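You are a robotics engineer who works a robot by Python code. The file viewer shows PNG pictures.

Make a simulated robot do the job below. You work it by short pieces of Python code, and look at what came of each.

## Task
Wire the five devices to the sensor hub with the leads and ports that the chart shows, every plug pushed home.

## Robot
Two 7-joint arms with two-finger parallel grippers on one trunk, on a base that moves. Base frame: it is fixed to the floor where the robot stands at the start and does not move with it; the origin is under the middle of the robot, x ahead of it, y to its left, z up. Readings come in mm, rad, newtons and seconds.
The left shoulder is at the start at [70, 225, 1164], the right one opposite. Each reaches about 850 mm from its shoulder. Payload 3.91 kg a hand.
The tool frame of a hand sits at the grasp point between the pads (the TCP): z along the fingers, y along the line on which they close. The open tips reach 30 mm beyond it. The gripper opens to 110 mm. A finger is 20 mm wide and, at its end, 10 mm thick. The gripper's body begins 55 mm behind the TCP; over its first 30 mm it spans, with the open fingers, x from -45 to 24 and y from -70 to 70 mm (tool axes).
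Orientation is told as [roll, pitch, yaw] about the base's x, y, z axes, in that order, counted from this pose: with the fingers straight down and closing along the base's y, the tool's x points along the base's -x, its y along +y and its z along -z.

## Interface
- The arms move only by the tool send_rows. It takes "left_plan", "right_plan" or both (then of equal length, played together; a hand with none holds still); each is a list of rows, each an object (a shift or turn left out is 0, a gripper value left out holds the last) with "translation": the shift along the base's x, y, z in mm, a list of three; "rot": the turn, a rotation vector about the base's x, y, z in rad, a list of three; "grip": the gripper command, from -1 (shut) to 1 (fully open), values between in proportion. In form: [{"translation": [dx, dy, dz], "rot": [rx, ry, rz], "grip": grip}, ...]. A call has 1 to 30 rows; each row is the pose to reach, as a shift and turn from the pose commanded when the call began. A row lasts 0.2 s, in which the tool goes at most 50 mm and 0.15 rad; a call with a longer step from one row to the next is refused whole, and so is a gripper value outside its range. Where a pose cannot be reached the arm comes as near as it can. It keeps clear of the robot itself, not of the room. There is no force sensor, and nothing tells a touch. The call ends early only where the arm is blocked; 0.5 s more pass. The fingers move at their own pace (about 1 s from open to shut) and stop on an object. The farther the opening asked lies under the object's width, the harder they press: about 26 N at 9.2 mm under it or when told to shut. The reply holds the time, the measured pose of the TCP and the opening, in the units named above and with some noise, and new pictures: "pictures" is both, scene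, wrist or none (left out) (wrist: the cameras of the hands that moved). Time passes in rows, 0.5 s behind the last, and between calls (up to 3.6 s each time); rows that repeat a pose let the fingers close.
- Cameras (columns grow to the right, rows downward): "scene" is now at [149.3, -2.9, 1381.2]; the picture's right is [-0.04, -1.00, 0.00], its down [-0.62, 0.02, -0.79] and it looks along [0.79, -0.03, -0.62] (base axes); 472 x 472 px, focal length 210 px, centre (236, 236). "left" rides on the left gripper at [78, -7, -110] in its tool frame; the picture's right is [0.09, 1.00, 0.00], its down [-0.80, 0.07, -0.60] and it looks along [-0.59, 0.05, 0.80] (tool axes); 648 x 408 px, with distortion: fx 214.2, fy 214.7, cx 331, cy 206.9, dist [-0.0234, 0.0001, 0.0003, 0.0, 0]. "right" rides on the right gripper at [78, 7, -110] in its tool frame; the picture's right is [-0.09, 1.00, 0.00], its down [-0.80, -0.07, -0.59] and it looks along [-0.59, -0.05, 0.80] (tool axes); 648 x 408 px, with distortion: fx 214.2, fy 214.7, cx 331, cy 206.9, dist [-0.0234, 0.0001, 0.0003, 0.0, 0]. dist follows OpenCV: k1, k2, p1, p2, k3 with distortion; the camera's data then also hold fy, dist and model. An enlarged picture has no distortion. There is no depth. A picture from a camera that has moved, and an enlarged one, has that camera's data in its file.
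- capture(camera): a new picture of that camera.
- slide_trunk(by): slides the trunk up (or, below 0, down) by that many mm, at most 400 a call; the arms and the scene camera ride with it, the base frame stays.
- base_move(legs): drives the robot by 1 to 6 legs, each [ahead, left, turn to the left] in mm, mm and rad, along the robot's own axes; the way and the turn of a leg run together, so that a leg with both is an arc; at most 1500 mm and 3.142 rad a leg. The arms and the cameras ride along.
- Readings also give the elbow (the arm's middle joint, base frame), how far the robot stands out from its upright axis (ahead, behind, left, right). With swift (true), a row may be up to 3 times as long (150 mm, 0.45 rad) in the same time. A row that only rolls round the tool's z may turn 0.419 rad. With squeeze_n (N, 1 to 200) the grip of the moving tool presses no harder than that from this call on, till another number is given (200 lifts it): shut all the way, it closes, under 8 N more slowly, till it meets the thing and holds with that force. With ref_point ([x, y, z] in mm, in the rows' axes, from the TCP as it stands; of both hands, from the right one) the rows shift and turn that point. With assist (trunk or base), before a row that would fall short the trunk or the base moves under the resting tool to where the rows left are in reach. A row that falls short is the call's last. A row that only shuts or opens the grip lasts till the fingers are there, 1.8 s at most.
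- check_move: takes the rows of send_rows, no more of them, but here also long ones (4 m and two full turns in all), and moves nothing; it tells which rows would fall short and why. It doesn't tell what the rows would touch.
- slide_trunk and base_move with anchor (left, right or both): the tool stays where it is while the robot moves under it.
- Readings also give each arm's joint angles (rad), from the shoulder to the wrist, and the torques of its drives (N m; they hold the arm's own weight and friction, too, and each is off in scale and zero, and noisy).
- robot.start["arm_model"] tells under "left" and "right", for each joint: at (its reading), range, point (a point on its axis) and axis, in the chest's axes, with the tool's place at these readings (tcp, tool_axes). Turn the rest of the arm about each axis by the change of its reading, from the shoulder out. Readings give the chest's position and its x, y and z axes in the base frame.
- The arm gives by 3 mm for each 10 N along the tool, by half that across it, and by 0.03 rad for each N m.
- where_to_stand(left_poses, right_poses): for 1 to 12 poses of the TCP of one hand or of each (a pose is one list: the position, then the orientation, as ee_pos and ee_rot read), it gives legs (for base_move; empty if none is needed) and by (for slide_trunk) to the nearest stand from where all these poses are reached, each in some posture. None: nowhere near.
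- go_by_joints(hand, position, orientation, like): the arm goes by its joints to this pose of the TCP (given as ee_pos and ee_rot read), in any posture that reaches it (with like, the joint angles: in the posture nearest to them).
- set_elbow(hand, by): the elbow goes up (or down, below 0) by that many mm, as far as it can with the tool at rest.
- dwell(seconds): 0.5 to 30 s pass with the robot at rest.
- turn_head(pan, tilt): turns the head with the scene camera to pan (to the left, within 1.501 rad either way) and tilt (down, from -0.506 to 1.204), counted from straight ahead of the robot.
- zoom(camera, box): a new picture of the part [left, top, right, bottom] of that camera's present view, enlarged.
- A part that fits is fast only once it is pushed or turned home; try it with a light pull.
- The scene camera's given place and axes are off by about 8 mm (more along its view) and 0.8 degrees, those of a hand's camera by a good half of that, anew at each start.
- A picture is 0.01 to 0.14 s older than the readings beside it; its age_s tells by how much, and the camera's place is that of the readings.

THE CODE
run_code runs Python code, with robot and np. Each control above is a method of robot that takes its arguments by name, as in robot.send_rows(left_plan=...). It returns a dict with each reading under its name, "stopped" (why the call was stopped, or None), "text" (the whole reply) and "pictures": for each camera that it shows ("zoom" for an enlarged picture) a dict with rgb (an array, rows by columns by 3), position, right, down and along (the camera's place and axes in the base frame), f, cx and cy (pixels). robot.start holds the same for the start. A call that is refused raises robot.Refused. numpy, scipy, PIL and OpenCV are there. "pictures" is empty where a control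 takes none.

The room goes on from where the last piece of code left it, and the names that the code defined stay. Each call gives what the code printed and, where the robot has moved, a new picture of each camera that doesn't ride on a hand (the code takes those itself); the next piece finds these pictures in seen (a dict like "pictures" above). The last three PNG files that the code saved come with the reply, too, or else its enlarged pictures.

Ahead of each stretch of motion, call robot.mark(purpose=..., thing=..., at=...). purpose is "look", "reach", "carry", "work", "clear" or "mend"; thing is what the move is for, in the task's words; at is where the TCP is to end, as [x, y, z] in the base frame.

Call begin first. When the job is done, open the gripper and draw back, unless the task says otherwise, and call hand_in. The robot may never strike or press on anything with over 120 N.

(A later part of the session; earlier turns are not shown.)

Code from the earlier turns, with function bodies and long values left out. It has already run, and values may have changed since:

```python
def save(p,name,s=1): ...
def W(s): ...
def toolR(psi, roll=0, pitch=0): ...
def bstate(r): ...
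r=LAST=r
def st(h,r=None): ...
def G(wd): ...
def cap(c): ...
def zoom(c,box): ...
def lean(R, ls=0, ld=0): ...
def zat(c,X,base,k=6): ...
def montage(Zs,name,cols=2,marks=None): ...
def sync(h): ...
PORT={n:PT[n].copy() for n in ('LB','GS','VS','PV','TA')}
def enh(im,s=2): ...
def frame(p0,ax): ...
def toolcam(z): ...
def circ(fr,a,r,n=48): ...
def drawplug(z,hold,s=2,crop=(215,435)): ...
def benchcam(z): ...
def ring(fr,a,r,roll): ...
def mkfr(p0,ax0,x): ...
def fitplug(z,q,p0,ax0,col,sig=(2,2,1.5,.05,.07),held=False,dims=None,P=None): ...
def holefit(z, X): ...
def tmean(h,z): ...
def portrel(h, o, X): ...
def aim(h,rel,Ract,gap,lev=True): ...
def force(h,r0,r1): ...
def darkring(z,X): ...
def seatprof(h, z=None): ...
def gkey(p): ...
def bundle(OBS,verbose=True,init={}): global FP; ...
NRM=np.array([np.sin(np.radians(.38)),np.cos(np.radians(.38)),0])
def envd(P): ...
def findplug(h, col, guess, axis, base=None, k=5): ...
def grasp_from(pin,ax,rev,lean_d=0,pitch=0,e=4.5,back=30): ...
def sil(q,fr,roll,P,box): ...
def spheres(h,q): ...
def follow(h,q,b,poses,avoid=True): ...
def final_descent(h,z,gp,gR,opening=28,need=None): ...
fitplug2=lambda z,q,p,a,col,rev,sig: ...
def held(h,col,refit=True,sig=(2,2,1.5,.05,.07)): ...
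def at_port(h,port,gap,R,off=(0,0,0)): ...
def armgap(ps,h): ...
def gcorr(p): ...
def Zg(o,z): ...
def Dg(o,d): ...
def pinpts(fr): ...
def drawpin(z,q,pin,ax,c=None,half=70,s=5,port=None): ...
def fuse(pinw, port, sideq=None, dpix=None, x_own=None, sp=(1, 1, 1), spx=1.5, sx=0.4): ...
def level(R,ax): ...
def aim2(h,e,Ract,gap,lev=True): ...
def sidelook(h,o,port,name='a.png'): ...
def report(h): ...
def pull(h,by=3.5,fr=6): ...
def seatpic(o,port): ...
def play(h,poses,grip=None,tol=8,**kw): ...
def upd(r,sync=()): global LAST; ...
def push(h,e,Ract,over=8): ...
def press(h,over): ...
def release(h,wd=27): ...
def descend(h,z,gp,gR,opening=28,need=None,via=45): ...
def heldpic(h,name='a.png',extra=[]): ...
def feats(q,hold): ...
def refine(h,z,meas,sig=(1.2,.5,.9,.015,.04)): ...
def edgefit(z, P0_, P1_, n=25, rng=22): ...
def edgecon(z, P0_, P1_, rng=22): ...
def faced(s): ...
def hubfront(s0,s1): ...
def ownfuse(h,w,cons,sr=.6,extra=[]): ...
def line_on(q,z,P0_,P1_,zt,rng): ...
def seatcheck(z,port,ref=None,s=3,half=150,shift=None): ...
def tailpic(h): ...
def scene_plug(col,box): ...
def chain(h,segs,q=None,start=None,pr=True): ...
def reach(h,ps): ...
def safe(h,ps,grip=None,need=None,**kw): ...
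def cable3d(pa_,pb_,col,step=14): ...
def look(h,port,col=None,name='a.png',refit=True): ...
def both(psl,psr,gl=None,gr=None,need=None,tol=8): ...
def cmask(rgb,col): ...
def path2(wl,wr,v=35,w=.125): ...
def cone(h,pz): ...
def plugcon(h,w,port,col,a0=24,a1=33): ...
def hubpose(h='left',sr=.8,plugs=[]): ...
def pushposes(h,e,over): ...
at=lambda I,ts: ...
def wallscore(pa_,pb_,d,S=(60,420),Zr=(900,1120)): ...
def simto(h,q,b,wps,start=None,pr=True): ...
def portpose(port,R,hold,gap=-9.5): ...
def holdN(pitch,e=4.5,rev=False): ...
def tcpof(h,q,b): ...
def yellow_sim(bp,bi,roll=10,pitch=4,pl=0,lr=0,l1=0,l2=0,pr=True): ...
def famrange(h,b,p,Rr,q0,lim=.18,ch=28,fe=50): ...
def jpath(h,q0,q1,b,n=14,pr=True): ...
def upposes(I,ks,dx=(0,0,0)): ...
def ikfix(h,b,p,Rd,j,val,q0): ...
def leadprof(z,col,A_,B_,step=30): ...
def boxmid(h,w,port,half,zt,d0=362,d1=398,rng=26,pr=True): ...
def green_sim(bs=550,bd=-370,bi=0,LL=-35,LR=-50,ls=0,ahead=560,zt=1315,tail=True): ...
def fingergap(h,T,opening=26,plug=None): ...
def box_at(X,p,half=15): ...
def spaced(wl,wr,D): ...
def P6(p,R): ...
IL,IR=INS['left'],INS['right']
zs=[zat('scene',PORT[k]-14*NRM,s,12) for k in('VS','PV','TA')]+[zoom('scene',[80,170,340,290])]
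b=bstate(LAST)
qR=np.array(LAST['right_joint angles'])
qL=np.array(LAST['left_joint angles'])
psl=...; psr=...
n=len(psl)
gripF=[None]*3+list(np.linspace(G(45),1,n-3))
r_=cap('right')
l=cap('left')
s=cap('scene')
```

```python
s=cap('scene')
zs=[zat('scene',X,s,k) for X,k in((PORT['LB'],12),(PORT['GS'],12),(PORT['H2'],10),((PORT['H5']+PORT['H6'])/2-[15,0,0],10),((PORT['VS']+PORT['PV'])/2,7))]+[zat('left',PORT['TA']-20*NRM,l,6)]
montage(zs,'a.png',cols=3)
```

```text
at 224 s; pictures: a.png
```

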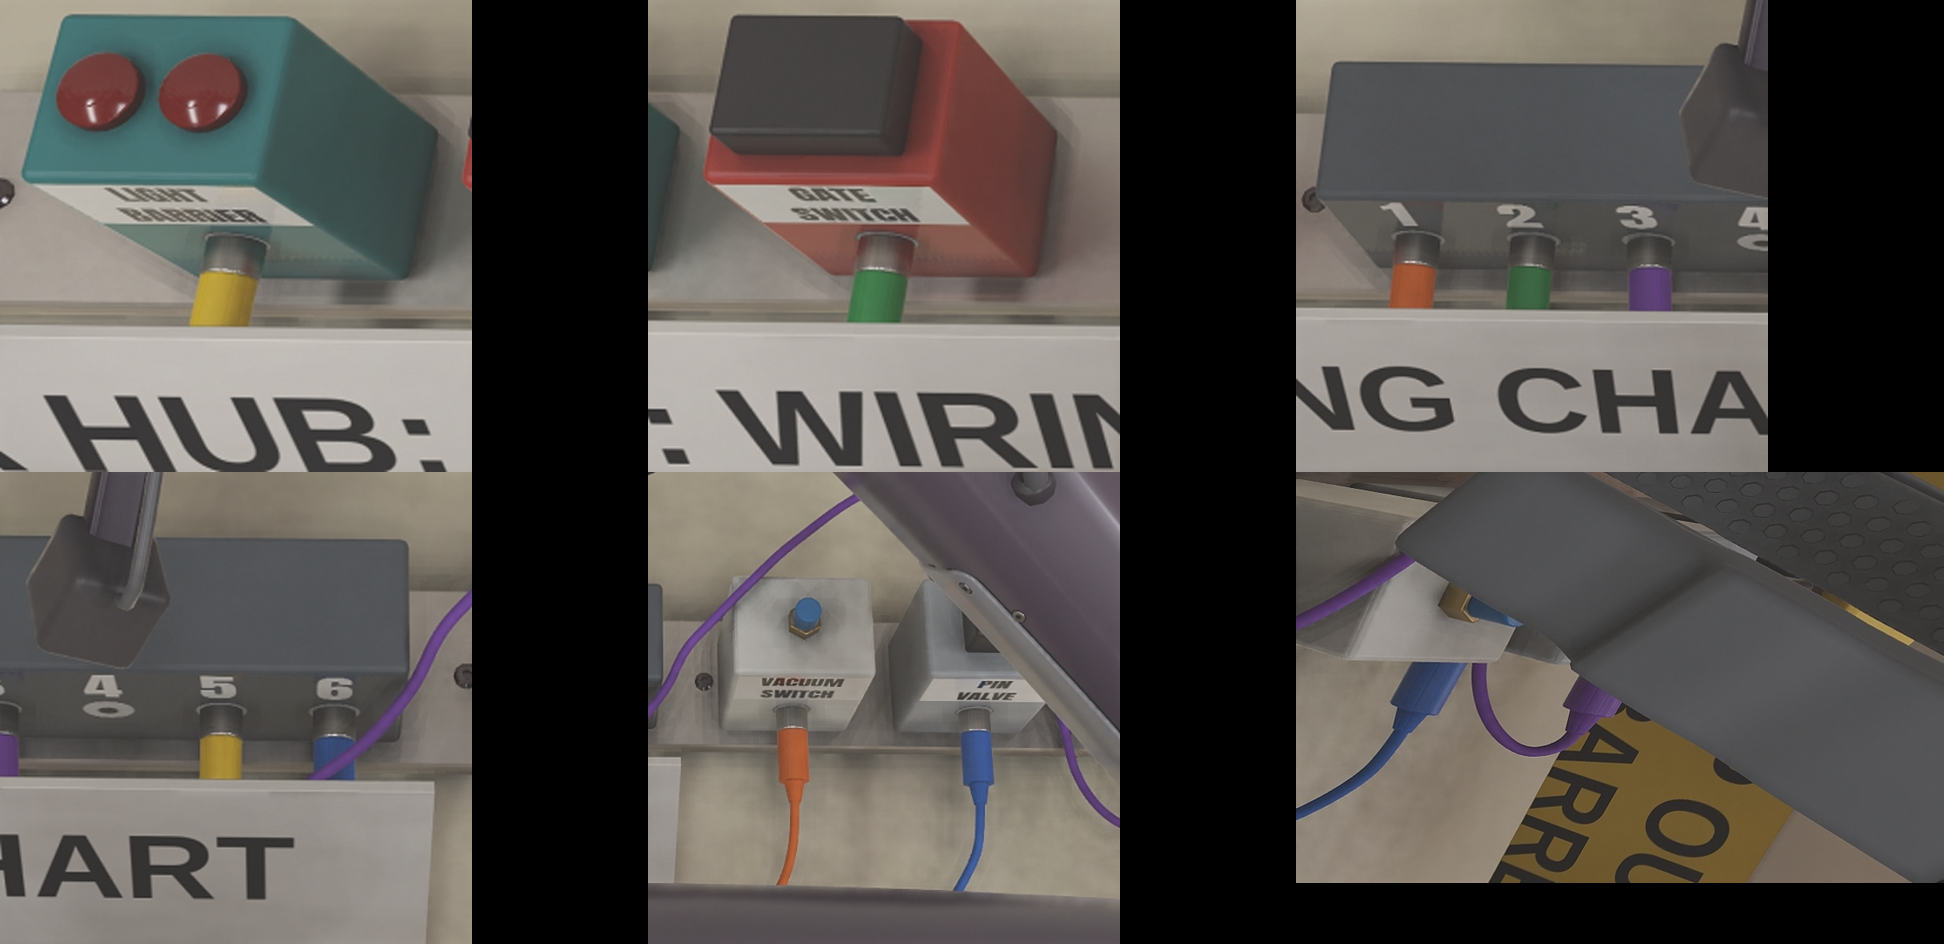

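Request:
hand_in()

```text
Handed in.
```

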